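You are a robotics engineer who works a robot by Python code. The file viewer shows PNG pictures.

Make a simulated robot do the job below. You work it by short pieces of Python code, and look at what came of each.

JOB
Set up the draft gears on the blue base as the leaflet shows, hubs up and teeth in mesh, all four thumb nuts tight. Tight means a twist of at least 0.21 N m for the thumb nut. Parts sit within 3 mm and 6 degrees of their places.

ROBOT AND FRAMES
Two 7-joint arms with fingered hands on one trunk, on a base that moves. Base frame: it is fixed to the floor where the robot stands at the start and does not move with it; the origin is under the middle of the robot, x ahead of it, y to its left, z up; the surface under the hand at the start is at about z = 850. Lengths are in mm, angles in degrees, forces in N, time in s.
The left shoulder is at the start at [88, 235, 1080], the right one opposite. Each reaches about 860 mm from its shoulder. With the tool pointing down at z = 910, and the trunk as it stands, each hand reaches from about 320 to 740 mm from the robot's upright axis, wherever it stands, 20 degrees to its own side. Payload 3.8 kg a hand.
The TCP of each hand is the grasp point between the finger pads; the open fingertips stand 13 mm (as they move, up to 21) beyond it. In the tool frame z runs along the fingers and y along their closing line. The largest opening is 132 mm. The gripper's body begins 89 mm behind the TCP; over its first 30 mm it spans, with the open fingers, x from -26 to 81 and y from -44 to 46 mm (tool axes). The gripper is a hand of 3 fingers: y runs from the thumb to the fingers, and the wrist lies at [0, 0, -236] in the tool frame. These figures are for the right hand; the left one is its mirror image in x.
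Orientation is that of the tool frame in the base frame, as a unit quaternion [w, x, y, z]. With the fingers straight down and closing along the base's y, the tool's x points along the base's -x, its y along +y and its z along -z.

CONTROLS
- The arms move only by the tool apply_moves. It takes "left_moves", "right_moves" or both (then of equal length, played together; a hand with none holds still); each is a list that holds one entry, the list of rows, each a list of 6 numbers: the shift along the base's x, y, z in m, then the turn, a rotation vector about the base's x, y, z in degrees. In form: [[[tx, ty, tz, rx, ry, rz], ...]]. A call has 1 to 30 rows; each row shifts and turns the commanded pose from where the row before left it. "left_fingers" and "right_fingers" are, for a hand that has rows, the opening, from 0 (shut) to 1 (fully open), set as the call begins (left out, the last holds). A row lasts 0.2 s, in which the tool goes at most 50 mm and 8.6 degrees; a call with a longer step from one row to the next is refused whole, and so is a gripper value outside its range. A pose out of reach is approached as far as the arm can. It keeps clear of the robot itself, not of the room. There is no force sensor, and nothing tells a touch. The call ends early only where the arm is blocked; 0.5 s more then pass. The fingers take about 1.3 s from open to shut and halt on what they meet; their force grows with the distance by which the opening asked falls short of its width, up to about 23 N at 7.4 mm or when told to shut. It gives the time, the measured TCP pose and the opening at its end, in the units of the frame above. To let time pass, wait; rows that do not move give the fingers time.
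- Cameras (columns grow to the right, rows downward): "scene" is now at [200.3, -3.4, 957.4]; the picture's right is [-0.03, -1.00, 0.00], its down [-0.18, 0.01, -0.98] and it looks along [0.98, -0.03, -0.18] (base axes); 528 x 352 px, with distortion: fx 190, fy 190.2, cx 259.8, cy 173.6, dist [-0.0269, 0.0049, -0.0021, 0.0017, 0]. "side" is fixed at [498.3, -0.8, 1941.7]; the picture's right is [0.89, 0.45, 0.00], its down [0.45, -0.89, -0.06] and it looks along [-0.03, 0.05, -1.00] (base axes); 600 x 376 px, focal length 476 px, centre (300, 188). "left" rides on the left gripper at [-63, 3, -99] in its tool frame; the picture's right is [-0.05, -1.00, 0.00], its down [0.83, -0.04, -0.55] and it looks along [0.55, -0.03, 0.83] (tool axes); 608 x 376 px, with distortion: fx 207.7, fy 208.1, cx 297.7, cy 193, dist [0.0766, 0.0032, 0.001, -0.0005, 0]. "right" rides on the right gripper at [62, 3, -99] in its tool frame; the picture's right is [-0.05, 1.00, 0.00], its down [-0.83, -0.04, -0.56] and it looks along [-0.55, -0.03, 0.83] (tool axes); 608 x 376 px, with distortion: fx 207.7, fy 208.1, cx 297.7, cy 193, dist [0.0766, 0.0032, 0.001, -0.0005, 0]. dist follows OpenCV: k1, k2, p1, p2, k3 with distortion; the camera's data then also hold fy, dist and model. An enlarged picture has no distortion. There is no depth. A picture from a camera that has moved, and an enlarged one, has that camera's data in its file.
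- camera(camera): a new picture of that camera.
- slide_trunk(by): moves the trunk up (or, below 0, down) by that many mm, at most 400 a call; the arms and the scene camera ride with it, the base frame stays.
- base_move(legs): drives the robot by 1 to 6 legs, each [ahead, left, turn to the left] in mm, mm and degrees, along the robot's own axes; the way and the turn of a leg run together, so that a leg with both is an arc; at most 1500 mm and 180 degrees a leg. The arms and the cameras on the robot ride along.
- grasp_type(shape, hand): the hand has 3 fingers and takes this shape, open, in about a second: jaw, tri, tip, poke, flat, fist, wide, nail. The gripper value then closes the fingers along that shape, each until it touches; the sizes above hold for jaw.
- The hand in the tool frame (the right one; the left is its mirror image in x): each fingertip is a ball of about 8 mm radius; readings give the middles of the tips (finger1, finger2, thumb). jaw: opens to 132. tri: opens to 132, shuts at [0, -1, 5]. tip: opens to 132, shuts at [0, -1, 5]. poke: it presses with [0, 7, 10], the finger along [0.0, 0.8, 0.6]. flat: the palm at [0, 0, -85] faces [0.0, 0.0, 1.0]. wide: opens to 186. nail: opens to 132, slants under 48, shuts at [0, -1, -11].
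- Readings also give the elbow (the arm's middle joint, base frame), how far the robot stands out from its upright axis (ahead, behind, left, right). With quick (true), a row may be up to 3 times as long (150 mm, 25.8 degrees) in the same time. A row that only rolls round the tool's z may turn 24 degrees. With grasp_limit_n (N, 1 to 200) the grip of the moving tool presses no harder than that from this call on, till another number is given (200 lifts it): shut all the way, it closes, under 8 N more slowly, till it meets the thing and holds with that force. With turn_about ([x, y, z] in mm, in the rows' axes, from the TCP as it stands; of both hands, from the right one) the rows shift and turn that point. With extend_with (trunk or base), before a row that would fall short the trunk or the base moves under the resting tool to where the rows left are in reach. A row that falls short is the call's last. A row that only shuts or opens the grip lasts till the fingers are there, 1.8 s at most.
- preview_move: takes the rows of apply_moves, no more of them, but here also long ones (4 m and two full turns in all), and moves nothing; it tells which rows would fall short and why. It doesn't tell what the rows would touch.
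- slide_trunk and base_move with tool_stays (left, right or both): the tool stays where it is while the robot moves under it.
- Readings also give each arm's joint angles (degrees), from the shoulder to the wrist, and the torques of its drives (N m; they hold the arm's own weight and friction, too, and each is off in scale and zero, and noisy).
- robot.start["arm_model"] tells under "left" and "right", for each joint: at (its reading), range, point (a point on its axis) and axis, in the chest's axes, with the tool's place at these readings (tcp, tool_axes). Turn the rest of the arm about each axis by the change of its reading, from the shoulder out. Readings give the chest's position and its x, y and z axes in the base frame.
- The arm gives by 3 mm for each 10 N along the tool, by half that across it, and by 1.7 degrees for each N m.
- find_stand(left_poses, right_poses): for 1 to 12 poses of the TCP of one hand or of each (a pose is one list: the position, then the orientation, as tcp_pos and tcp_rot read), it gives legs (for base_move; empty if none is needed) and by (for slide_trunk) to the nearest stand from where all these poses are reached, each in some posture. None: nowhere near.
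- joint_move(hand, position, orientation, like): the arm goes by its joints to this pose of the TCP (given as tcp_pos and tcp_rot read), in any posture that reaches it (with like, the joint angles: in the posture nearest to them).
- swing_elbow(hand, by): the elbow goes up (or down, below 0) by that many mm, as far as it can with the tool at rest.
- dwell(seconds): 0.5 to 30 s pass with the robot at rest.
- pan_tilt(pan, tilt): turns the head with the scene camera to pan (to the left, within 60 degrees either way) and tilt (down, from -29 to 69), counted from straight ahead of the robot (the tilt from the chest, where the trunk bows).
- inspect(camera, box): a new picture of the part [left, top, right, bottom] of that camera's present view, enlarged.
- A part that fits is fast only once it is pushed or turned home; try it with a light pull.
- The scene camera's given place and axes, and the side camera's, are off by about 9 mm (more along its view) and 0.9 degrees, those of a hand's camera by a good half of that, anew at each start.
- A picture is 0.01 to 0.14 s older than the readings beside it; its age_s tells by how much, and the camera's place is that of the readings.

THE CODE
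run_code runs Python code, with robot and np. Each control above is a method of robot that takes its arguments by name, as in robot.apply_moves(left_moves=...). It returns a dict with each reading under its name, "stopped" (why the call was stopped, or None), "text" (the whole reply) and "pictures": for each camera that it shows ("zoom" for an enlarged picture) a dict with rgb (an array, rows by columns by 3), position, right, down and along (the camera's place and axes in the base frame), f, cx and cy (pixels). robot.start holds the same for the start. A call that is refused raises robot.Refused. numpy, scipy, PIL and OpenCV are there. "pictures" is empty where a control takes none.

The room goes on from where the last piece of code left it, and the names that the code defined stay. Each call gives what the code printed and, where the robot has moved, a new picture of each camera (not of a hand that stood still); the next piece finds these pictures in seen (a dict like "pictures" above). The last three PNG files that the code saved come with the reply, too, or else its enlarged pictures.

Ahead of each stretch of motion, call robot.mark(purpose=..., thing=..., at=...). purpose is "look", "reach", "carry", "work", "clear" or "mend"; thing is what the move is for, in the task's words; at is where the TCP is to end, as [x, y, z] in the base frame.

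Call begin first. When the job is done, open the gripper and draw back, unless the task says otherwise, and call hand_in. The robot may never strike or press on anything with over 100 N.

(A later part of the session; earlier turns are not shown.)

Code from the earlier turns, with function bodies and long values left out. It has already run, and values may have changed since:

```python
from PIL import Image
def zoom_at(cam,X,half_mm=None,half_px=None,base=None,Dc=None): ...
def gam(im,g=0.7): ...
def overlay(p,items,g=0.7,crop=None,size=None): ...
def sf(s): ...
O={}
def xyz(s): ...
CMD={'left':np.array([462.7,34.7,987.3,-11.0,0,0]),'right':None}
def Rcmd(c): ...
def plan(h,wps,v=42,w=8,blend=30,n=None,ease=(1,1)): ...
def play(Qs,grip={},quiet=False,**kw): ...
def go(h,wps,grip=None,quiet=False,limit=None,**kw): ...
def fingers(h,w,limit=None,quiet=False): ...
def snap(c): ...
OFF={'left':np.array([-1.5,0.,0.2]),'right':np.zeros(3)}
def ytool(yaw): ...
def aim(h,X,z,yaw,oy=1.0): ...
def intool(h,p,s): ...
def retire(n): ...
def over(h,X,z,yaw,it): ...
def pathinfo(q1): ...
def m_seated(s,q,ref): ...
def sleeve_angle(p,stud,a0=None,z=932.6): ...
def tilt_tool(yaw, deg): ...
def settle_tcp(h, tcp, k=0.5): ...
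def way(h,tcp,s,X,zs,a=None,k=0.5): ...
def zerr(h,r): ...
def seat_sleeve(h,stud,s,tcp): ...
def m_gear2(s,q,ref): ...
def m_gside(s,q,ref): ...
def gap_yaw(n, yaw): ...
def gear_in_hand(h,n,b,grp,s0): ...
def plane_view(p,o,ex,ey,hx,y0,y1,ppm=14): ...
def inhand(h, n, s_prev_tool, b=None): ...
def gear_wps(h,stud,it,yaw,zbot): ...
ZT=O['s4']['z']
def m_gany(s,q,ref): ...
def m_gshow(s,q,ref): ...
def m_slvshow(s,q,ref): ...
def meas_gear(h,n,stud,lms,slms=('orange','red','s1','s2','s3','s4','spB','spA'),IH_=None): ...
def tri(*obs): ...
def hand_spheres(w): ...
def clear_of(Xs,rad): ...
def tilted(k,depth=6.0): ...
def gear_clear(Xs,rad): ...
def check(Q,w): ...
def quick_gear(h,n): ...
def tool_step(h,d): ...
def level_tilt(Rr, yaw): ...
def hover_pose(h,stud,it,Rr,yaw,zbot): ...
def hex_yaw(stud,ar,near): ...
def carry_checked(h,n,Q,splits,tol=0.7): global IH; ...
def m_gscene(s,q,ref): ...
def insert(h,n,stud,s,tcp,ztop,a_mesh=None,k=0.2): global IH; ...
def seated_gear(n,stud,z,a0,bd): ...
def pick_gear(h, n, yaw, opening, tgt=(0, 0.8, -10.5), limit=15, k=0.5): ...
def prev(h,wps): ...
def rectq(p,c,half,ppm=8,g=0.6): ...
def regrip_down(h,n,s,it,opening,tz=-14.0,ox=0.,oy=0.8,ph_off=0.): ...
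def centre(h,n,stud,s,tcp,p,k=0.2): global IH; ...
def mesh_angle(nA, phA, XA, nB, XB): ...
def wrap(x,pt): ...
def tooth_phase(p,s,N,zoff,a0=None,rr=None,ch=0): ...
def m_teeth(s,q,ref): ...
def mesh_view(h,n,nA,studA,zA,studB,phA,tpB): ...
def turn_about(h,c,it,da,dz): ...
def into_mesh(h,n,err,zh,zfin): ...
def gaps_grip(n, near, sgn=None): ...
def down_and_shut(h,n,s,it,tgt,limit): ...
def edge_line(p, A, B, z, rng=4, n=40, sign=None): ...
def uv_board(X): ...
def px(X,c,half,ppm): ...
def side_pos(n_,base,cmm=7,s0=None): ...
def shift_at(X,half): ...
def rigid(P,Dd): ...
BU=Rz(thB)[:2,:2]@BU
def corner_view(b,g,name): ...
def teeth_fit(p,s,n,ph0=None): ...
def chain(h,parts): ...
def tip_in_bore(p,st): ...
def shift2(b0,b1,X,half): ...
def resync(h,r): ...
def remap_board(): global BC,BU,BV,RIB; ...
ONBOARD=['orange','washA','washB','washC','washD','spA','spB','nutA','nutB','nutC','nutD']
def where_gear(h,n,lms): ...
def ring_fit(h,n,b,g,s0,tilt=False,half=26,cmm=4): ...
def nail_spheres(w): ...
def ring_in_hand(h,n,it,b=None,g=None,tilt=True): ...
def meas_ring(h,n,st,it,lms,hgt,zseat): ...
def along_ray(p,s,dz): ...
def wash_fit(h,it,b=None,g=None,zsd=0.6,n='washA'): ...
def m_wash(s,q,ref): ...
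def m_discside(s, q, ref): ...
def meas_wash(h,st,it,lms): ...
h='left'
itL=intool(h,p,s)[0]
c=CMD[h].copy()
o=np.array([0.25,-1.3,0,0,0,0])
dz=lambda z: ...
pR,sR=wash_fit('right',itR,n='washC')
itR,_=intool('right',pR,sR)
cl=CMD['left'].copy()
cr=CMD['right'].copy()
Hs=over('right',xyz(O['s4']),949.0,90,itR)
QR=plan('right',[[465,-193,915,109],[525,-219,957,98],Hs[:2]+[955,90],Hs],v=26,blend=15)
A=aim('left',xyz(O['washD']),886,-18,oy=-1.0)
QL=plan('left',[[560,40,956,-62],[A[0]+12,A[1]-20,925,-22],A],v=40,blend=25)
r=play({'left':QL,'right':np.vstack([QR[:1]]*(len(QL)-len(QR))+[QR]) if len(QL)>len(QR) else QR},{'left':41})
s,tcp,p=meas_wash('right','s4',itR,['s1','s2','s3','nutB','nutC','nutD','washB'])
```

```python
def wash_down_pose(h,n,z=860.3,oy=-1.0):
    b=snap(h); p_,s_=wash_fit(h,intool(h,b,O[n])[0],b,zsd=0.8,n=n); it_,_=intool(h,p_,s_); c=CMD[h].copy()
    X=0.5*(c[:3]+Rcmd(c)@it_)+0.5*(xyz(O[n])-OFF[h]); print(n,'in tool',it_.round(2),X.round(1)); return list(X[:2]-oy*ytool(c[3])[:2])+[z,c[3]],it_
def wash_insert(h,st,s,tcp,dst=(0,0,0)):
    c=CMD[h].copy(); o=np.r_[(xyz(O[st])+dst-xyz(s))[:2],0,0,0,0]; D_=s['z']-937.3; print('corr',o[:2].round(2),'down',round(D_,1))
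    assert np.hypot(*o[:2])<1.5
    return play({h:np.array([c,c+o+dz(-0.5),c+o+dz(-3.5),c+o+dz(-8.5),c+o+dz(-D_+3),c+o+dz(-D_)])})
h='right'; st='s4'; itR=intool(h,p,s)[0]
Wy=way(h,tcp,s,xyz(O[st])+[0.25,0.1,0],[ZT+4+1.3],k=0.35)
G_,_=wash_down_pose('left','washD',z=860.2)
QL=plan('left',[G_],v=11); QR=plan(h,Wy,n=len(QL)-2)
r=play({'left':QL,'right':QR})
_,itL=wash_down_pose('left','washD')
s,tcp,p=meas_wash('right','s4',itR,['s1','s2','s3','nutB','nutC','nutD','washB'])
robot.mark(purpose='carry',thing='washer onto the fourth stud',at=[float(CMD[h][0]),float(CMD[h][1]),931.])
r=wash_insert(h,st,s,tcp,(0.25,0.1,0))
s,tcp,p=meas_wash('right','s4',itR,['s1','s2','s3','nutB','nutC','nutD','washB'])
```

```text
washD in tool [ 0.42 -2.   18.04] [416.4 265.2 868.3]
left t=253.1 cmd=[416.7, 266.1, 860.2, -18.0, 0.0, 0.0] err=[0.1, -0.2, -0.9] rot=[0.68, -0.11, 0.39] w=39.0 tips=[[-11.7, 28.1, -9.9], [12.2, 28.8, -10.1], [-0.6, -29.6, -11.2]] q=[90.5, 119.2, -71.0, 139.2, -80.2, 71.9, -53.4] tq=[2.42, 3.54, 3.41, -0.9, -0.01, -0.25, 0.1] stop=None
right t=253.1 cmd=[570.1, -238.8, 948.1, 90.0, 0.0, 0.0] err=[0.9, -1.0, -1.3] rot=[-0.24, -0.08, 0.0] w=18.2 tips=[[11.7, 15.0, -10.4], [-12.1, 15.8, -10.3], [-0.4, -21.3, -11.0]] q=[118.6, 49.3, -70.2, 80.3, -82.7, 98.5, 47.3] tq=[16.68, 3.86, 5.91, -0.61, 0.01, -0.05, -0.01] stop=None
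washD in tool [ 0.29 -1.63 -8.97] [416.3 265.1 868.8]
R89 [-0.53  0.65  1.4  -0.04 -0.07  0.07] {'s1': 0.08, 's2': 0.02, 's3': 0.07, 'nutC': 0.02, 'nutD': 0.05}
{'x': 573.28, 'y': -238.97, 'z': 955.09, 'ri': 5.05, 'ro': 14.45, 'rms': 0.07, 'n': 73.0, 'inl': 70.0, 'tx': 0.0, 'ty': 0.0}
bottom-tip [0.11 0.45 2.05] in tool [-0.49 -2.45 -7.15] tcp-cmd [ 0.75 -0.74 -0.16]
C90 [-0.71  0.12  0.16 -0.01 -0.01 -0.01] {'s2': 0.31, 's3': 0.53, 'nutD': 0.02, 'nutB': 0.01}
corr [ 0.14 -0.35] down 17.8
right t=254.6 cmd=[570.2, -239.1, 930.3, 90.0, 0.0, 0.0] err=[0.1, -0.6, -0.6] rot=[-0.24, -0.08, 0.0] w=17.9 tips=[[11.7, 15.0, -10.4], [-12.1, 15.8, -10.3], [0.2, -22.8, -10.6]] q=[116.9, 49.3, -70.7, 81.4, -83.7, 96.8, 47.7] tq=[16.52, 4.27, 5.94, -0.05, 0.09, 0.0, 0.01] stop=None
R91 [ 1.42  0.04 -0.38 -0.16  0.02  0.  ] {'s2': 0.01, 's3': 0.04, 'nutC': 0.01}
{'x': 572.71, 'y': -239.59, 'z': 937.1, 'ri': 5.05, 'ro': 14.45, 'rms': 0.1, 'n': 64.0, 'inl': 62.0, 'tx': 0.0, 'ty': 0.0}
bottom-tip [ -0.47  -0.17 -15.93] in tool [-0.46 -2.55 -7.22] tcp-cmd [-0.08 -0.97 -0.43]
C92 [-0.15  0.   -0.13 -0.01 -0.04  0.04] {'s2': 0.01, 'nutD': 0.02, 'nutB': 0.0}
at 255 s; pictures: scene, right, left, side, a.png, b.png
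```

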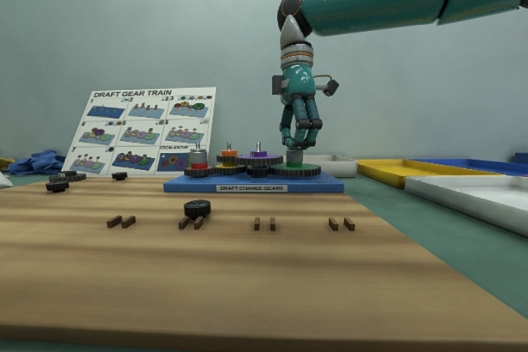

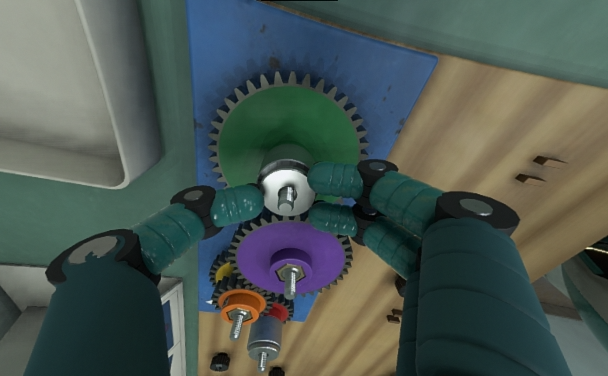

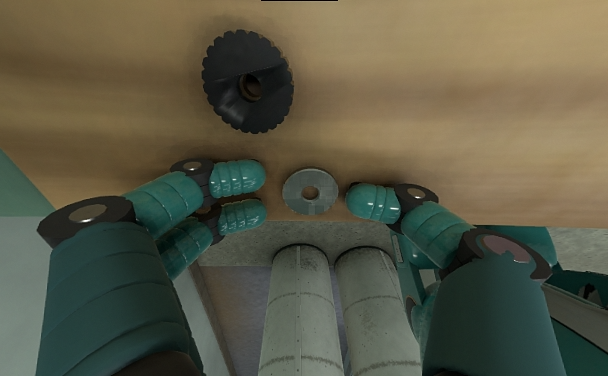

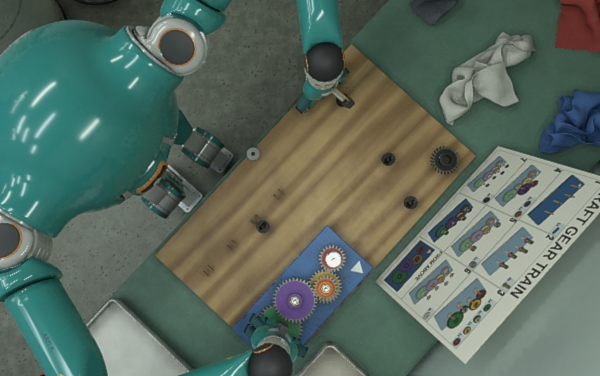

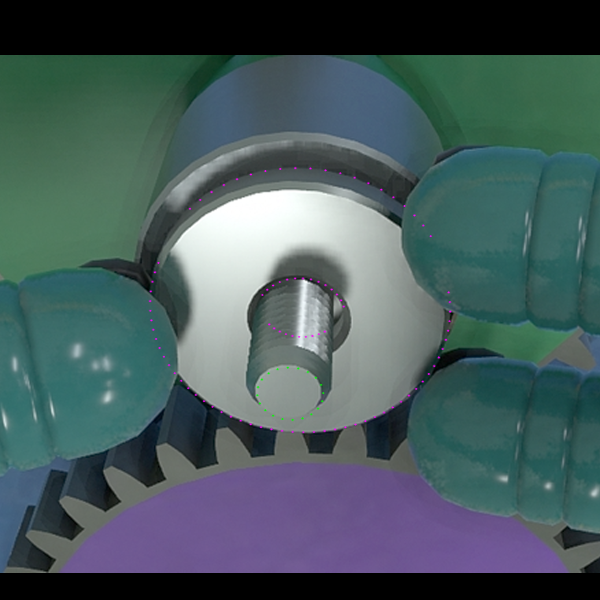

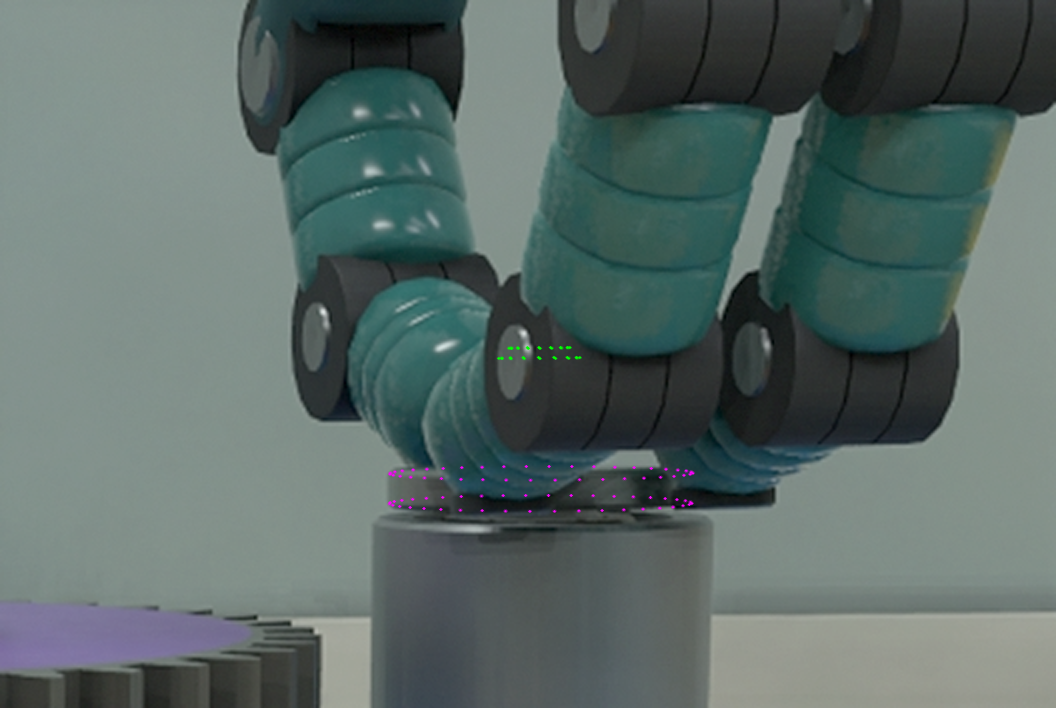

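```python
cl=CMD['left'].copy(); cr=CMD['right'].copy()
robot.mark(purpose='reach',thing='third washer (right hand lets go of the second)',at=[float(v) for v in cl[:3]])
r=play({'left':np.array([cl,cl]),'right':np.array([cr,cr])},{'left':0,'right':42},grasp_limit_n=5)
assert 14<r['left_width']<26 and r['right_width']>34
retire('washD'); ONBOARD.remove('washD')
robot.mark(purpose='carry',thing='third washer',at=[622.,-115.,930.])
r=play({'left':np.array([cl,cl+dz(8),cl+dz(16)]),'right':np.array([cr,cr+dz(9),cr+dz(26)])})
pL,sL=wash_fit('left',itL,n='washD'); itL,_=intool('left',pL,sL); print(sf(sL),itL.round(2))
assert sL['inl']>50 and sL['z']>878 and -10<itL[2]<-6.5
Hs=over('left',xyz(O['s2']),949.0,-80,itL)
QL=plan('left',[[440,225,915,-26],[590,-50,960,-74],Hs[:2]+[956,-80],Hs],v=40,blend=15)
QR=plan('right',[[490,-235,957,85],[400,-200,945,76]],v=24,blend=25)
print(QL.round(0)[:,:4].tolist())
r=play({'left':QL,'right':QR})
s,tcp,p=meas_wash('left','s2',itL,['s1','s3','s4','nutB','nutC','nutD','washB'])
```

```text
left t=256.1 cmd=[416.7, 266.1, 860.2, -18.0, 0.0, 0.0] err=[-0.0, -0.1, -1.0] rot=[0.68, -0.11, 0.39] w=19.9 tips=[[-12.7, 15.9, -11.7], [12.7, 16.8, -11.5], [0.1, -22.4, -11.8]] q=[90.5, 119.2, -71.1, 139.2, -80.2, 71.9, -53.4] tq=[3.15, 2.84, 3.89, -0.75, 0.09, 0.05, 0.14] stop=None
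right t=256.1 cmd=[570.2, -239.1, 930.3, 90.0, 0.0, 0.0] err=[-0.0, -0.6, -0.5] rot=[-0.24, -0.08, 0.0] w=41.5 tips=[[12.4, 28.8, -10.7], [-12.8, 29.5, -10.5], [0.0, -30.1, -12.0]] q=[116.9, 49.3, -70.7, 81.4, -83.7, 96.8, 47.7] tq=[16.65, 4.24, 5.94, -0.32, 0.01, -0.02, -0.02] stop=None
left t=257.0 cmd=[416.7, 266.1, 876.2, -18.0, 0.0, 0.0] err=[-0.1, 0.6, -0.6] rot=[0.68, -0.11, 0.39] w=19.2 tips=[[-12.7, 15.9, -11.7], [12.2, 16.7, -9.6], [0.1, -22.4, -11.8]] q=[91.8, 120.2, -69.0, 138.9, -77.4, 74.2, -54.3] tq=[3.73, 3.76, 4.46, -1.51, 0.07, -0.12, 0.2] stop=None
right t=257.0 cmd=[570.2, -239.1, 956.3, 90.0, 0.0, 0.0] err=[-0.7, -1.8, 0.1] rot=[-0.24, -0.08, 0.0] w=41.5 tips=[[12.4, 28.8, -10.7], [-12.8, 29.5, -10.5], [0.0, -30.1, -12.0]] q=[119.3, 49.3, -69.8, 79.9, -82.3, 99.4, 47.2] tq=[16.92, 3.84, 6.02, -0.35, 0.04, 0.05, 0.02] stop=None
{'x': 416.24, 'y': 266.01, 'z': 884.31, 'ri': 5.05, 'ro': 14.45, 'tx': 0.0, 'ty': 0.0, 'rms': 0.07, 'n': 76.0, 'inl': 74.0} [ 1.26 -1.26 -8.29]
[[417.0, 266.0, 876.0, -18.0], [421.0, 258.0, 884.0, -20.0], [434.0, 235.0, 906.0, -24.0], [451.0, 205.0, 918.0, -29.0], [468.0, 173.0, 923.0, -35.0], [486.0, 141.0, 929.0, -41.0], [503.0, 109.0, 934.0, -46.0], [521.0, 77.0, 939.0, -52.0], [538.0, 45.0, 945.0, -57.0], [556.0, 13.0, 950.0, -63.0], [573.0, -19.0, 955.0, -69.0], [591.0, -52.0, 959.0, -74.0], [608.0, -85.0, 958.0, -77.0], [621.0, -110.0, 956.0, -79.0], [624.0, -116.0, 949.0, -80.0]]
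left t=260.3 cmd=[623.7, -116.0, 949.3, -80.0, 0.0, 0.0] err=[0.3, -0.4, 0.8] rot=[0.22, -0.63, 0.14] w=19.1 tips=[[-12.3, 14.5, -10.8], [12.5, 17.4, -11.3], [0.1, -22.4, -11.8]] q=[120.3, 35.5, -66.6, 64.1, -88.5, 101.4, -103.3] tq=[17.08, 3.85, 4.73, 0.31, -0.03, -0.22, 0.22] stop=None
right t=260.3 cmd=[400.0, -200.0, 945.0, 76.0, 0.0, 0.0] err=[0.1, -3.2, -1.4] rot=[0.14, -0.18, 0.03] w=41.5 tips=[[12.4, 28.8, -10.7], [-12.8, 29.5, -10.5], [0.0, -30.1, -12.0]] q=[118.8, 61.0, -66.9, 122.1, -74.2, 94.4, 92.2] tq=[12.01, 3.68, 5.6, -1.21, 0.03, -0.05, -0.03] stop=None
L93 [-1.71  0.08 -1.04  0.03  0.08  0.07] {'s1': 2.91, 's3': 0.4, 'nutB': 0.05, 'nutC': 0.07, 'nutD': 0.06}
{'x': 621.94, 'y': -115.51, 'z': 957.54, 'ri': 5.05, 'ro': 14.45, 'rms': 0.09, 'n': 72.0, 'inl': 71.0, 'tx': 0.0, 'ty': 0.0}
bottom-tip [-0.42 -0.94  4.51] in tool [ 0.73 -1.16 -8.98] tcp-cmd [-0.41 -0.02 -0.72]
C94 [-0.67  0.11  0.08  0.    0.   -0.  ] {'s2': 0.32, 's3': 0.57, 'nutD': 0.02, 'nutB': 0.01}
at 260 s; pictures: scene, right, left, side, a.png, b.png
```

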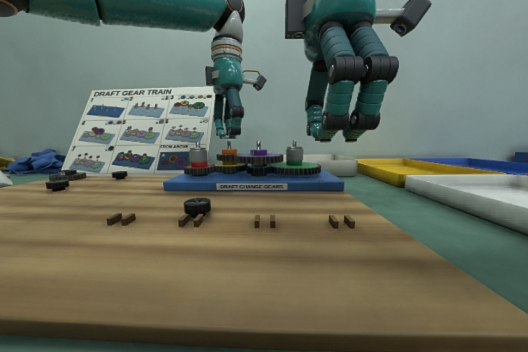

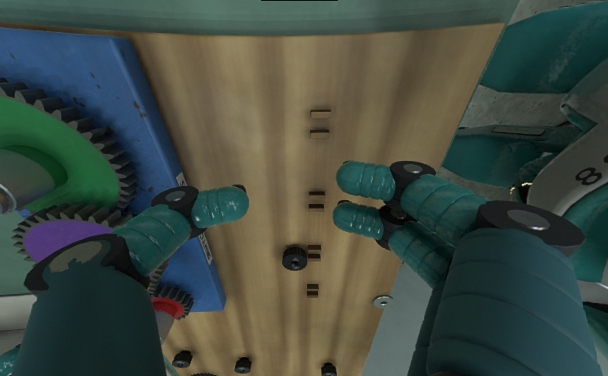

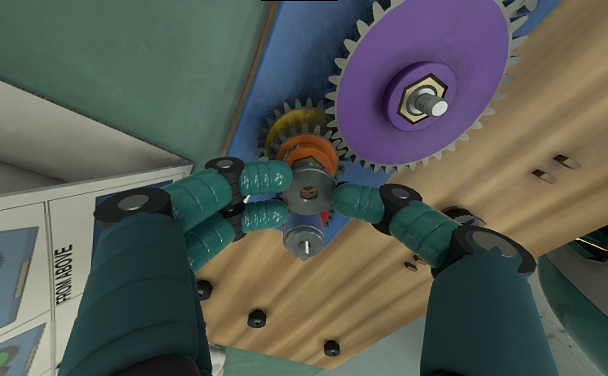

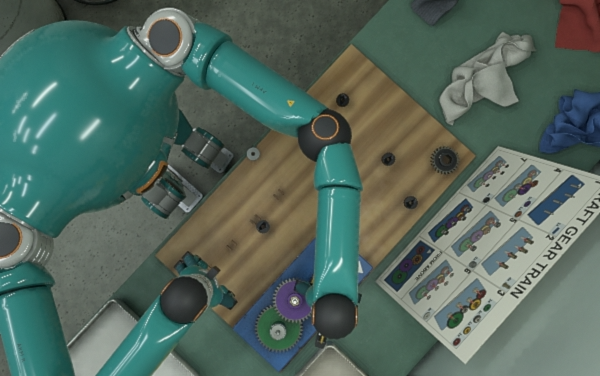

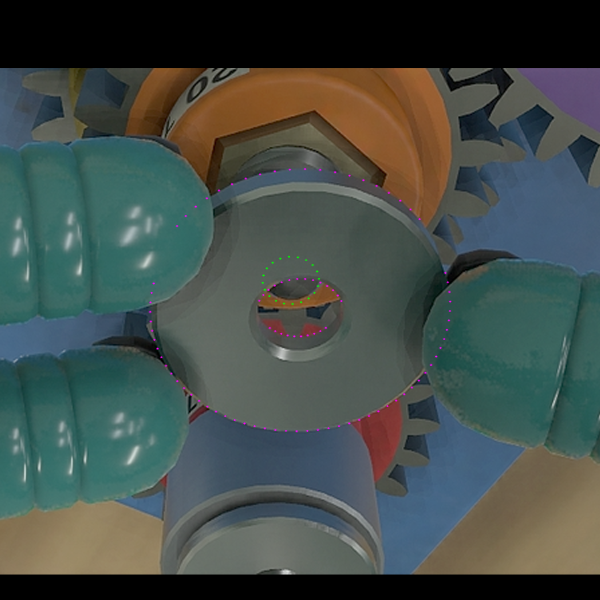

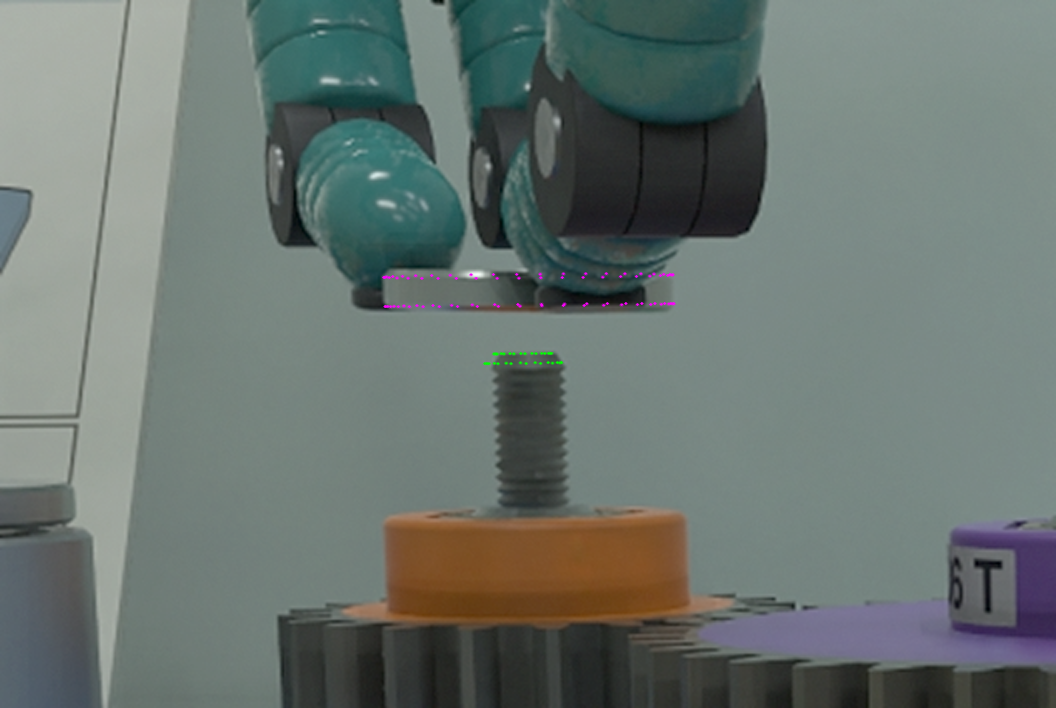

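```python
h='left'; st='s2'; itL=intool(h,p,s)[0]; c=CMD[h].copy()
r=play({h:np.array([c,c+[0.1,-0.1,-3.2,0,0,0]])})
s,tcp,p=meas_wash('left','s2',itL,['s3','s4','nutB','nutC','nutD'])
```

```text
left t=260.7 cmd=[623.8, -116.1, 946.1, -80.0, 0.0, 0.0] err=[-0.5, -0.9, -0.7] rot=[0.14, -0.72, 0.14] w=19.1 tips=[[-12.3, 14.5, -10.8], [12.5, 17.4, -11.3], [0.1, -22.4, -11.8]] q=[120.0, 35.6, -66.7, 64.5, -88.7, 101.0, -103.1] tq=[17.65, 3.39, 5.16, 0.85, -0.02, -0.09, 0.14] stop=None
L95 [-0.72  1.    0.3  -0.02  0.1  -0.07] {'s3': 0.05, 'nutB': 0.04, 'nutC': 0.05}
{'x': 622.03, 'y': -115.36, 'z': 954.48, 'ri': 5.05, 'ro': 14.45, 'rms': 0.07, 'n': 74.0, 'inl': 73.0, 'tx': 0.0, 'ty': 0.0}
bottom-tip [-0.34 -0.78  1.46] in tool [ 0.76 -1.16 -8.92] tcp-cmd [-0.42  0.19 -0.52]
C96 [-0.64  0.16  0.01 -0.02 -0.01 -0.01] {'s2': 0.32, 's3': 0.63, 'nutD': 0.02, 'nutB': 0.01}
at 261 s; pictures: scene, left, side, a.png, b.png
```

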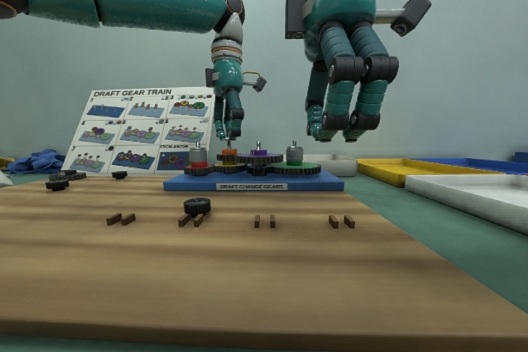

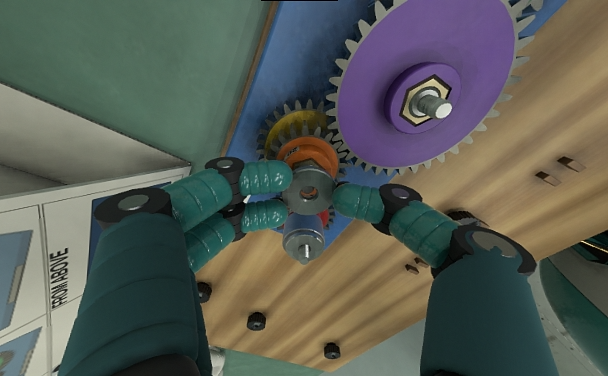

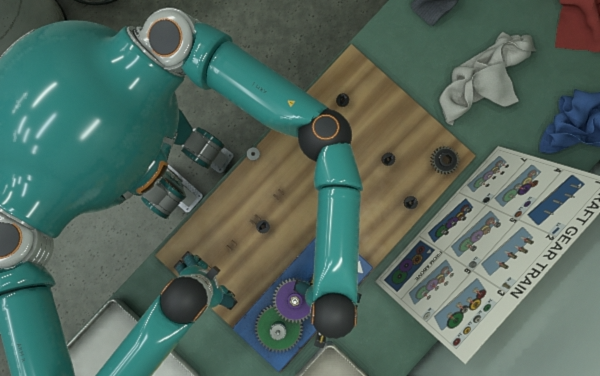

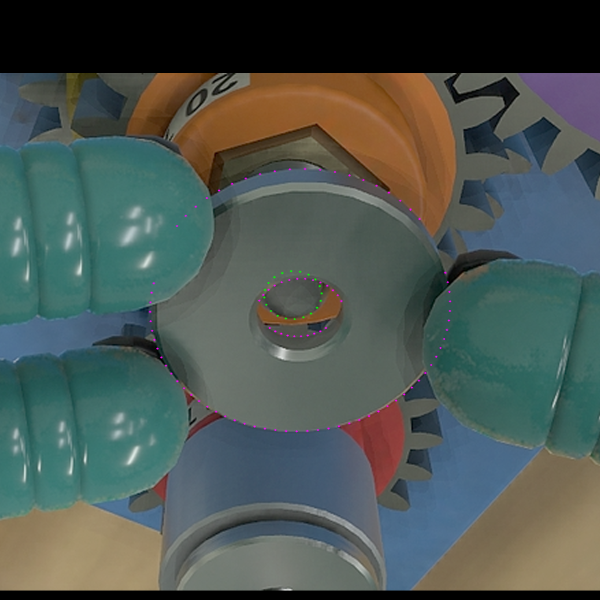

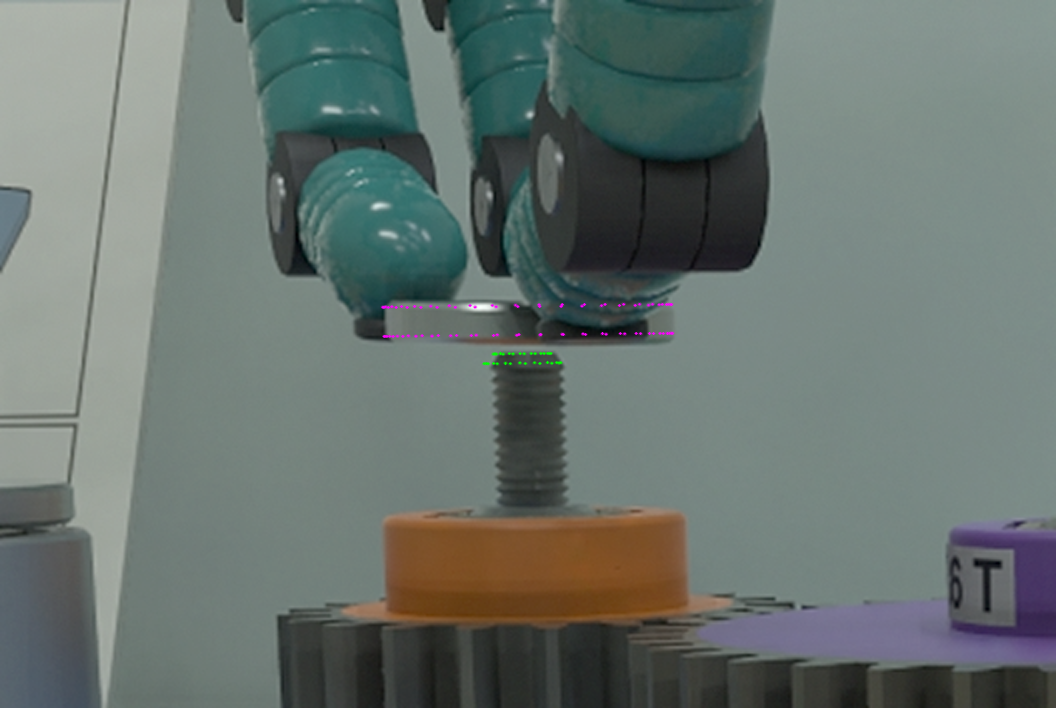

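```python
robot.mark(purpose='carry',thing='washer onto the second stud',at=[float(CMD[h][0]),float(CMD[h][1]),929.])
r=wash_insert(h,st,s,tcp,(-0.1,-0.55,0))
s,tcp,p=meas_wash('left','s2',itL,['s3','s4','nutB','nutC','nutD'])
bd=snap('side'); p_,s_=side_pos('washB',bd,cmm=4); print('washB',xyz(s_).round(2),xyz(O['washB']).round(2),uv_board(xyz(s_)))
A=aim('right',xyz(O['washB']),886,75,oy=1.5)
print(prev('right',[[370,-60,935,75],A,A[:2]+[860,75]]))
print(prev('right',[[370,-60,935,90],A[:3]+[105],A[:2]+[860,105]]))
```

```text
corr [0.24 0.23] down 17.2
left t=262.1 cmd=[624.1, -115.9, 928.9, -80.0, 0.0, 0.0] err=[-0.3, 0.2, 0.6] rot=[0.31, -0.71, 0.3] w=19.1 tips=[[-12.3, 14.5, -10.8], [12.5, 17.4, -11.3], [0.1, -22.4, -11.8]] q=[118.3, 35.8, -67.2, 65.7, -89.4, 99.5, -102.7] tq=[16.67, 2.94, 4.39, 0.32, -0.06, -0.01, 0.16] stop=None
L97 [-1.36  1.34  0.72 -0.03  0.05 -0.07] {'s3': 0.04, 'nutB': 0.01}
{'x': 622.12, 'y': -113.94, 'z': 936.81, 'ri': 5.05, 'ro': 14.45, 'rms': 0.09, 'n': 70.0, 'inl': 65.0, 'tx': 0.0, 'ty': 0.0}
bottom-tip [ -0.25   0.64 -16.22] in tool [ 0.92 -1.12 -8.67] tcp-cmd [-0.55  1.23 -0.76]
C98 [-0.11  0.03 -0.01  0.02 -0.01  0.03] {'nutD': 0.0, 'nutB': 0.0}
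washB [346.59  74.21 868.03] [346.33  74.36 868.03] (7.6, 340.7)
every row is in reach
every row is in reach
at 262 s; pictures: scene, left, side, a.png, b.png
```

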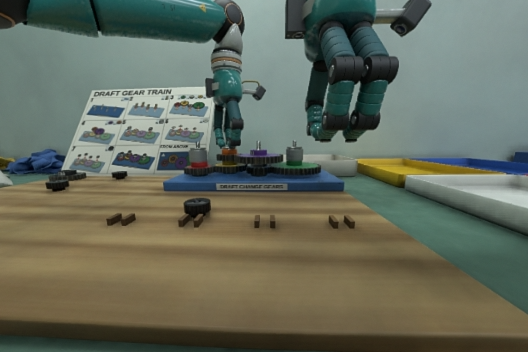

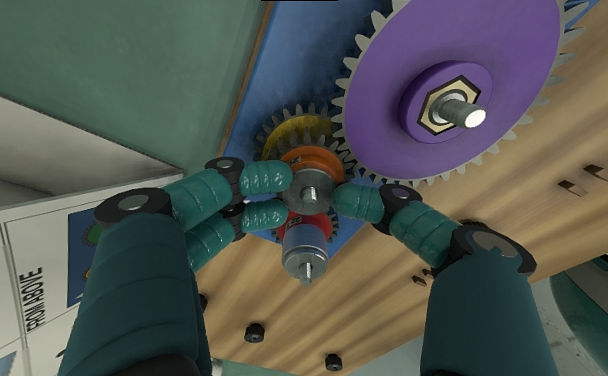

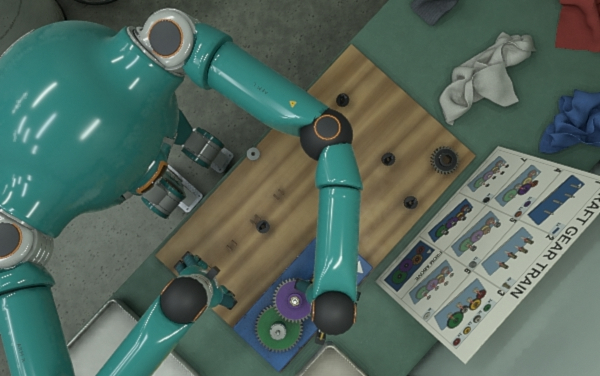

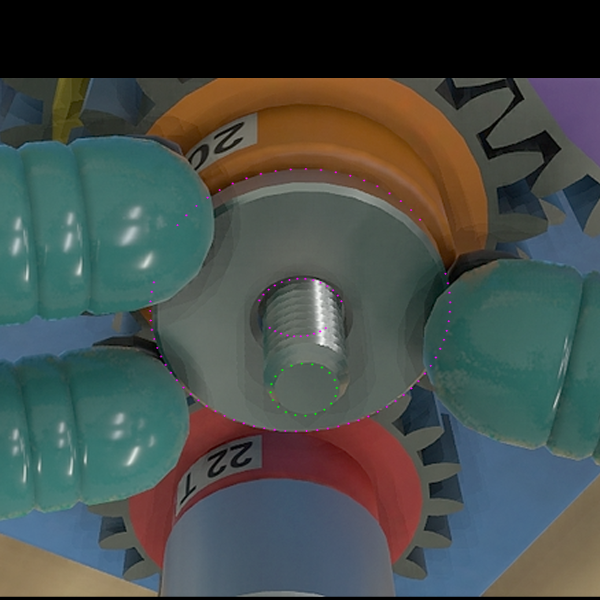

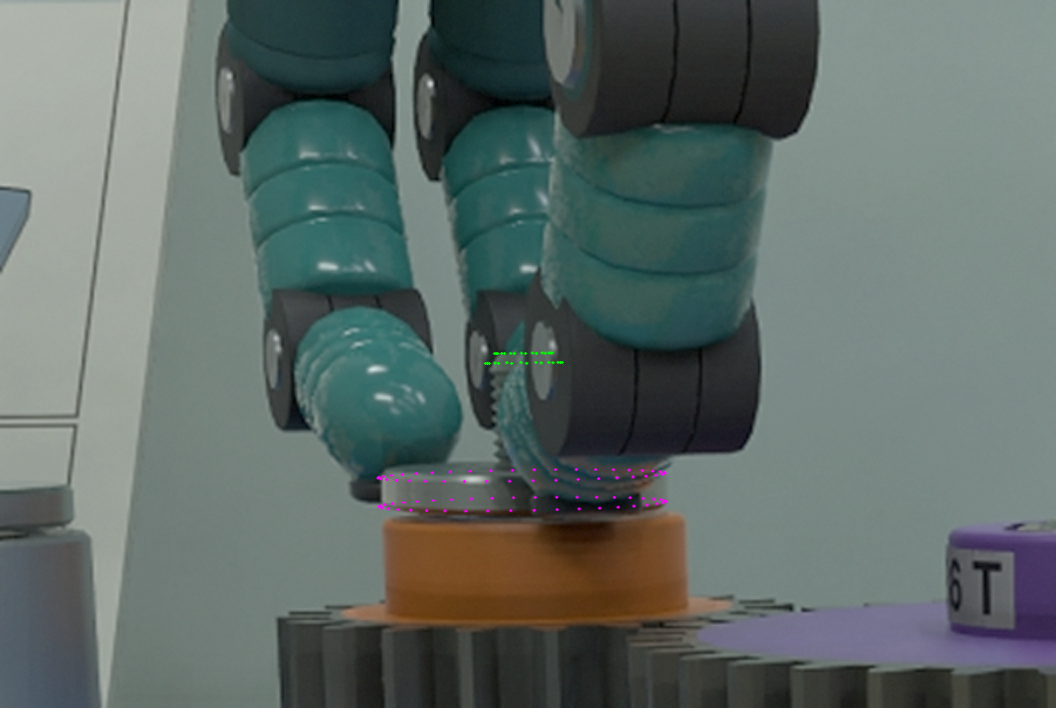

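```python
O['washB']['x'],O['washB']['y']=346.5,74.25
cl=CMD['left'].copy()
robot.mark(purpose='clear',thing='third washer',at=[float(cl[0]),float(cl[1]),957.])
r=fingers('left',41,quiet=True); assert r['left_width']>34
An=aim('left',xyz(O['nutB']),925,60,oy=0.5)
QL=chain('left',[([[cl[0],cl[1],958,cl[3]]],dict(v=20,ease=(1,0))),([[624,-20,960,-45],An],dict(v=40,w=8.5,blend=30,ease=(0,1)))])
A=aim('right',xyz(O['washB']),886,75,oy=1.5)
QR=plan('right',[[372,-40,940,75],[A[0]+3,A[1]-12,912,75],A],v=30,blend=25)
QR=np.vstack([QR[:1]]*(len(QL)-len(QR))+[QR]); print(QL.round(0)[:,:4].tolist(),len(QR))
r=play({'left':QL[:3]},quiet=True)
robot.mark(purpose='reach',thing='last washer (left hand goes to a thumb nut)',at=[float(A[0]),float(A[1]),860.])
r=play({'left':QL[2:],'right':QR[2:]})
G_,itR=wash_down_pose('right','washB',z=860.0,oy=1.5)
```

```text
[[624.0, -116.0, 929.0, -80.0], [624.0, -116.0, 933.0, -80.0], [624.0, -116.0, 945.0, -80.0], [624.0, -116.0, 958.0, -80.0], [624.0, -93.0, 958.0, -72.0], [624.0, -71.0, 959.0, -64.0], [624.0, -48.0, 959.0, -55.0], [624.0, -27.0, 959.0, -47.0], [624.0, -8.0, 958.0, -39.0], [624.0, 10.0, 955.0, -31.0], [624.0, 27.0, 953.0, -23.0], [624.0, 44.0, 950.0, -14.0], [624.0, 62.0, 947.0, -6.0], [625.0, 79.0, 944.0, 2.0], [625.0, 96.0, 942.0, 10.0], [625.0, 113.0, 939.0, 19.0], [625.0, 131.0, 936.0, 27.0], [625.0, 148.0, 934.0, 35.0], [625.0, 165.0, 931.0, 43.0], [625.0, 182.0, 928.0, 51.0], [625.0, 196.0, 926.0, 58.0], [625.0, 200.0, 925.0, 60.0]] 22
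left t=268.5 cmd=[625.3, 200.3, 925.3, 60.0, 0.0, 0.0] err=[1.4, -0.1, 0.6] rot=[0.17, 0.63, 0.0] w=40.8 tips=[[-12.0, 29.3, -9.9], [11.8, 28.9, -9.3], [-0.4, -30.2, -12.4]] q=[102.8, 81.6, -64.1, 90.8, -81.9, 96.5, 15.4] tq=[11.37, 3.88, 5.02, -0.46, 0.02, -0.02, 0.13] stop=None
right t=268.5 cmd=[347.6, 74.2, 886.3, 75.0, 0.0, 0.0] err=[1.1, -1.6, -0.4] rot=[0.02, 0.16, 0.05] w=41.5 tips=[[12.4, 28.8, -10.7], [-12.8, 29.5, -10.5], [0.0, -30.1, -12.0]] q=[128.0, 11.9, -76.0, 98.1, -81.6, 86.4, 117.4] tq=[12.34, 5.39, 6.3, -0.36, 0.0, -0.09, -0.04] stop=None
washB in tool [-0.38  1.85 18.1 ] [346.1  74.8 868.3]
at 269 s; pictures: scene, right, left, side, 1554_zoom.png
```

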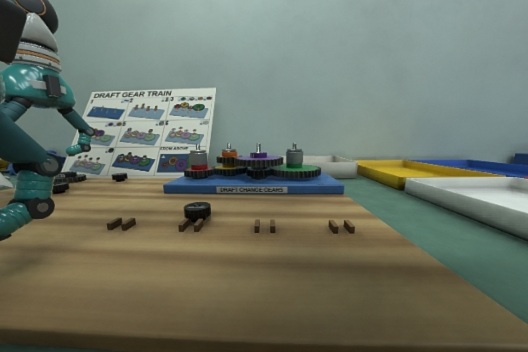

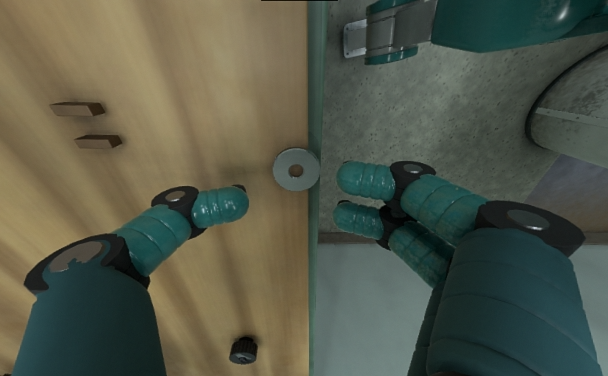

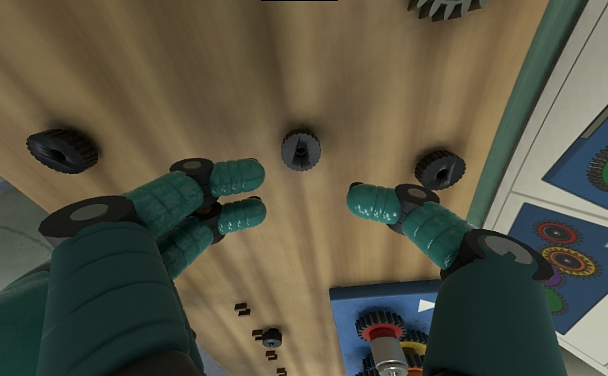

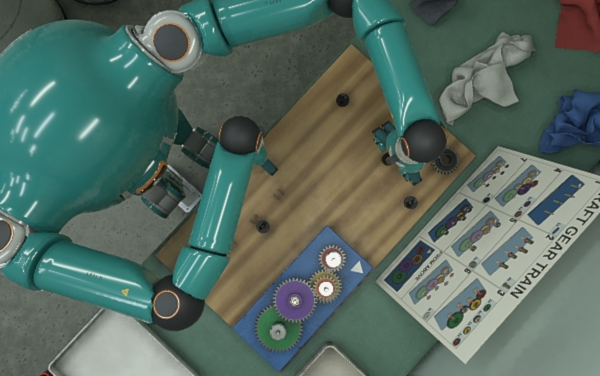

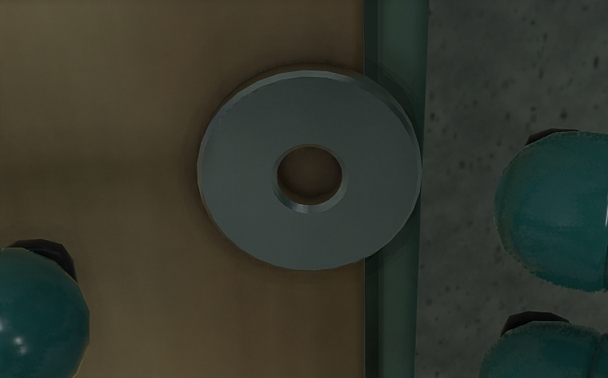

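```python
h='right'; G_,itR=wash_down_pose('right','washB',z=860.0,oy=-1.3)
r=go(h,[G_],v=11)
_,itR=wash_down_pose('right','washB')
d=itR-np.array([-0.4,-1.4,-8.3]); d[:2]*=np.abs(d[:2])>0.7; d[2]*=abs(d[2])>0.6
if np.any(d):
    r=go(h,[tool_step(h,d)],n=1); _,itR=wash_down_pose('right','washB')
```

```text
washB in tool [-0.37  1.85 18.09] [346.1  74.8 868.3]
right t=269.8 cmd=[344.8, 75.1, 860.0, 75.0, 0.0, 0.0] err=[-0.6, -1.5, -0.8] rot=[0.02, 0.16, 0.05] w=41.5 tips=[[12.4, 28.8, -10.7], [-12.8, 29.5, -10.5], [0.0, -30.1, -12.0]] q=[126.0, 10.8, -78.4, 98.7, -84.2, 84.3, 118.4] tq=[12.56, 4.26, 6.19, -0.12, 0.0, -0.04, 0.03] stop=None
washB in tool [ 0.4  -1.84 -8.65] [346.3  74.4 868.5]
right t=270.3 cmd=[344.6, 74.3, 860.0, 75.0, 0.0, 0.0] err=[0.2, -2.0, -1.7] rot=[0.02, 0.16, 0.05] w=41.5 tips=[[12.4, 28.8, -10.7], [-12.8, 29.5, -10.5], [0.0, -30.1, -12.0]] q=[125.9, 10.9, -78.4, 98.9, -84.2, 84.3, 118.5] tq=[12.34, 4.92, 6.13, -0.23, 0.01, -0.06, 0.01] stop=None
washB in tool [-0.53 -1.98 -8.56] [346.4  74.4 868.4]
at 270 s; pictures: scene, right, side, 1557_zoom.png, 1560_zoom.png, 1563_zoom.png
```

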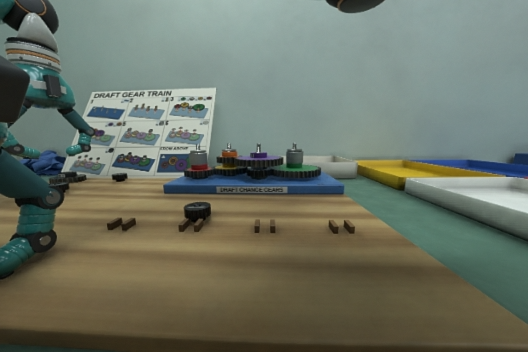

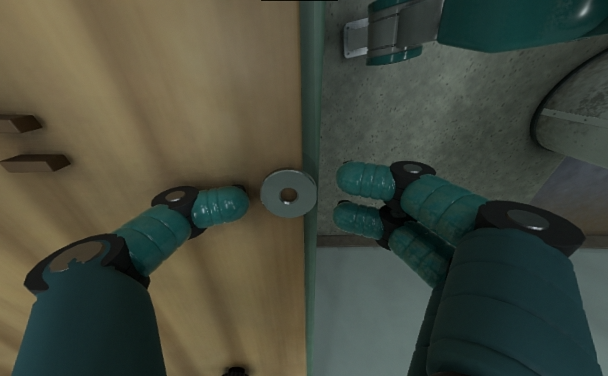

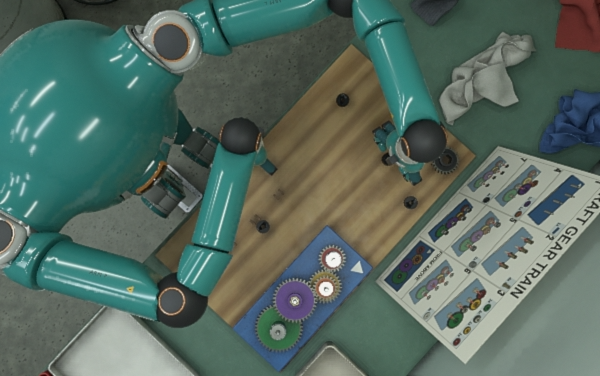

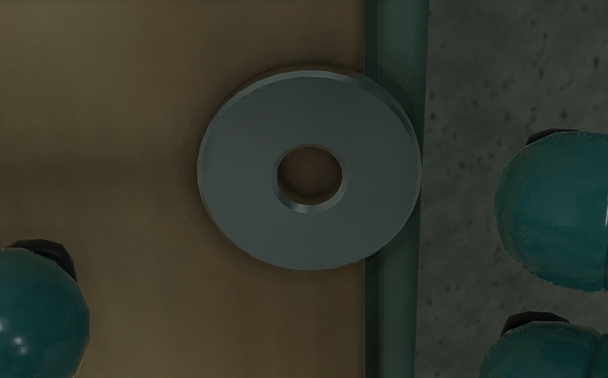

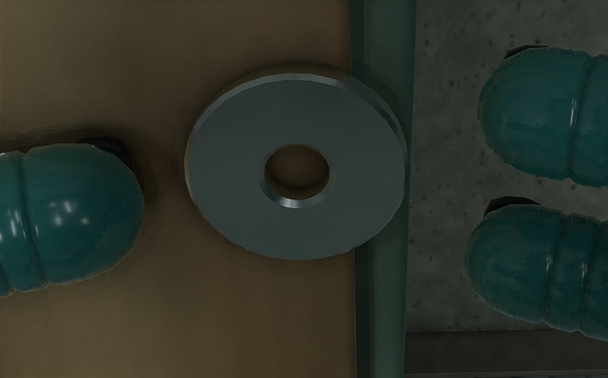

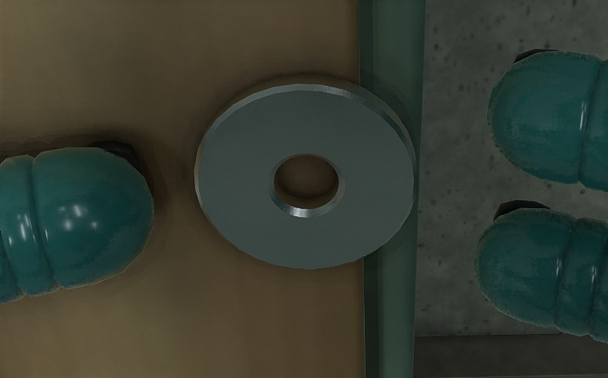

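```python
r=fingers(h,0,limit=5)
pR,sR=wash_fit('right',itR,n='washB'); itR,_=intool('right',pR,sR); print(sf(sR),itR.round(2))
Image.fromarray(overlay(pR,[(m_wash,sR)],crop=1.8,size=500)).save('a.png')
assert 15<r['right_width']<24 and sR['inl']>55 and sR['rms']<0.14
retire('washB'); ONBOARD.remove('washB'); cr=CMD[h].copy(); inw=np.r_[BU,0,0,0,0]
robot.mark(purpose='carry',thing='last washer',at=[575.,-167.,930.])
r=play({h:np.array([cr,cr+dz(6),cr+dz(13)+8*inw,cr+dz(20)+24*inw])})
pR,sR=wash_fit('right',itR,n='washB'); itR,_=intool('right',pR,sR); print(sf(sR),itR.round(2))
Image.fromarray(overlay(pR,[(m_wash,sR)],crop=1.8,size=500)).save('b.png')
```

```text
right t=271.8 cmd=[344.6, 74.3, 860.0, 75.0, 0.0, 0.0] err=[0.4, -2.1, -1.5] rot=[0.09, 0.07, 0.05] w=20.3 tips=[[12.0, 16.2, -10.9], [-12.4, 16.7, -10.6], [0.1, -21.4, -12.0]] q=[126.0, 10.9, -78.4, 99.0, -84.2, 84.3, 118.5] tq=[12.21, 4.28, 6.01, -0.55, 0.03, -0.07, -0.02] stop=None
{'x': 346.34, 'y': 74.26, 'z': 867.77, 'ri': 5.05, 'ro': 14.45, 'rms': 0.1, 'n': 78.0, 'inl': 74.0, 'tx': 0.0, 'ty': 0.0} [-1.49 -2.1  -7.9 ]
right t=272.9 cmd=[367.7, 67.9, 880.0, 75.0, 0.0, 0.0] err=[-0.6, -0.4, -0.4] rot=[0.11, 0.23, -0.11] w=18.8 tips=[[12.0, 16.2, -10.9], [-12.4, 16.7, -10.6], [0.1, -21.4, -11.0]] q=[126.9, 12.8, -76.7, 96.0, -82.2, 86.2, 114.1] tq=[13.81, 4.28, 6.05, -0.31, -0.06, -0.05, 0.05] stop=None
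{'x': 368.53, 'y': 68.13, 'z': 887.55, 'ri': 5.05, 'ro': 14.45, 'rms': 0.1, 'n': 74.0, 'inl': 71.0, 'tx': 0.0, 'ty': 0.0} [-1.13 -2.05 -7.76]
at 273 s; pictures: scene, right, side, a.png, b.png
```

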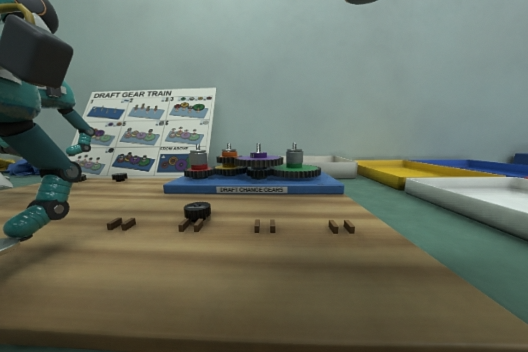

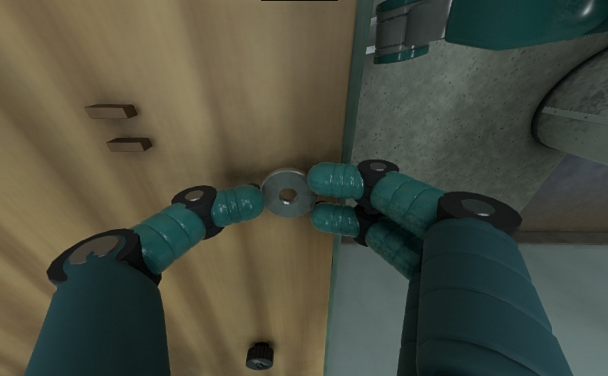

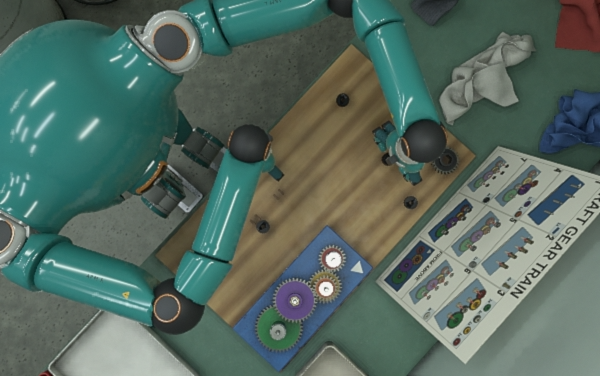

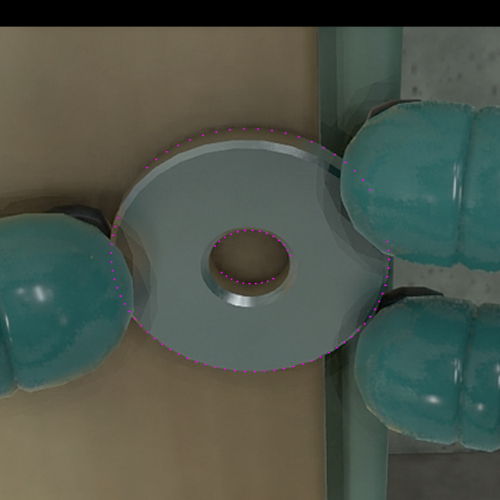

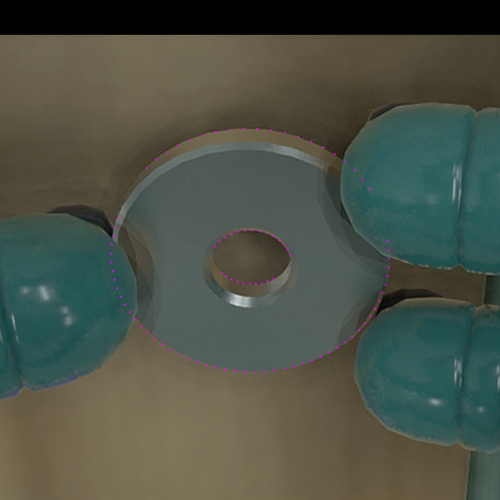

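```python
r=robot.grasp_type(shape='jaw',hand='left')
Hs=over('right',xyz(O['s3']),949.0,88,itR)
QR=plan('right',[[400,35,915,77],[530,-115,958,86],Hs[:2]+[955.5,88],Hs],v=36,blend=15)
An=aim('left',xyz(O['nutB']),903,112,oy=0.5)
QL=plan('left',[An],w=7,n=len(QR)-2); print(len(QL),len(QR))
r=play({'left':QL,'right':QR},{'left':42},grasp_limit_n=5)
s,tcp,p=meas_wash('right','s3',itR,['s1','s2','s4','nutA','nutC','nutD'])
b=snap('left'); pn=zoom_at('left',xyz(O['nutB'])-[0,0,6],half_mm=26,base=b); Image.fromarray(gam(pn['rgb'],0.45)).resize((1216,756),Image.LANCZOS).save('c.png')
```

```text
11 12
left t=276.5 cmd=[625.3, 200.8, 903.3, 112.0, 0.0, 0.0] err=[-1.3, 0.4, 0.6] rot=[-0.44, 0.57, 0.02] w=42.2 tips=[[-12.0, 29.6, 5.0], [11.8, 28.6, 4.7], [-0.4, -30.0, 4.8]] q=[101.3, 82.2, -66.3, 92.2, -82.1, 92.4, 67.4] tq=[12.11, 3.55, 5.84, -0.53, 0.08, -0.07, 0.06] stop=None
right t=276.5 cmd=[573.2, -167.6, 949.3, 88.0, 0.0, 0.0] err=[-0.8, -1.9, -2.0] rot=[-0.09, -0.24, -0.19] w=18.8 tips=[[12.0, 16.2, -10.9], [-11.5, 16.6, -10.2], [0.1, -21.4, -11.0]] q=[121.6, 40.1, -72.8, 76.2, -81.8, 96.6, 54.9] tq=[16.68, 4.12, 5.76, -0.26, -0.08, -0.11, 0.04] stop=None
R99 [-0.02  0.   -4.03  0.66 -0.34  0.15] {'s2': 0.76, 's4': 0.12, 'nutA': 0.05, 'nutC': 0.14}
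{'x': 575.34, 'y': -167.06, 'z': 949.72, 'ri': 5.05, 'ro': 14.45, 'rms': 0.08, 'n': 70.0, 'inl': 68.0, 'tx': 0.0, 'ty': 0.0}
bottom-tip [-0.27 -0.24 -3.31] in tool [-1.76 -2.25 -6.89] tcp-cmd [-0.14 -1.11 -6.5 ]
C100 [-0.45  0.1   0.06 -0.   -0.   -0.  ] {'s2': 0.31, 's3': 0.62, 'nutD': 0.03, 'nutB': 0.02}
at 276 s; pictures: scene, right, left, side, a.png, b.png, c.png
```

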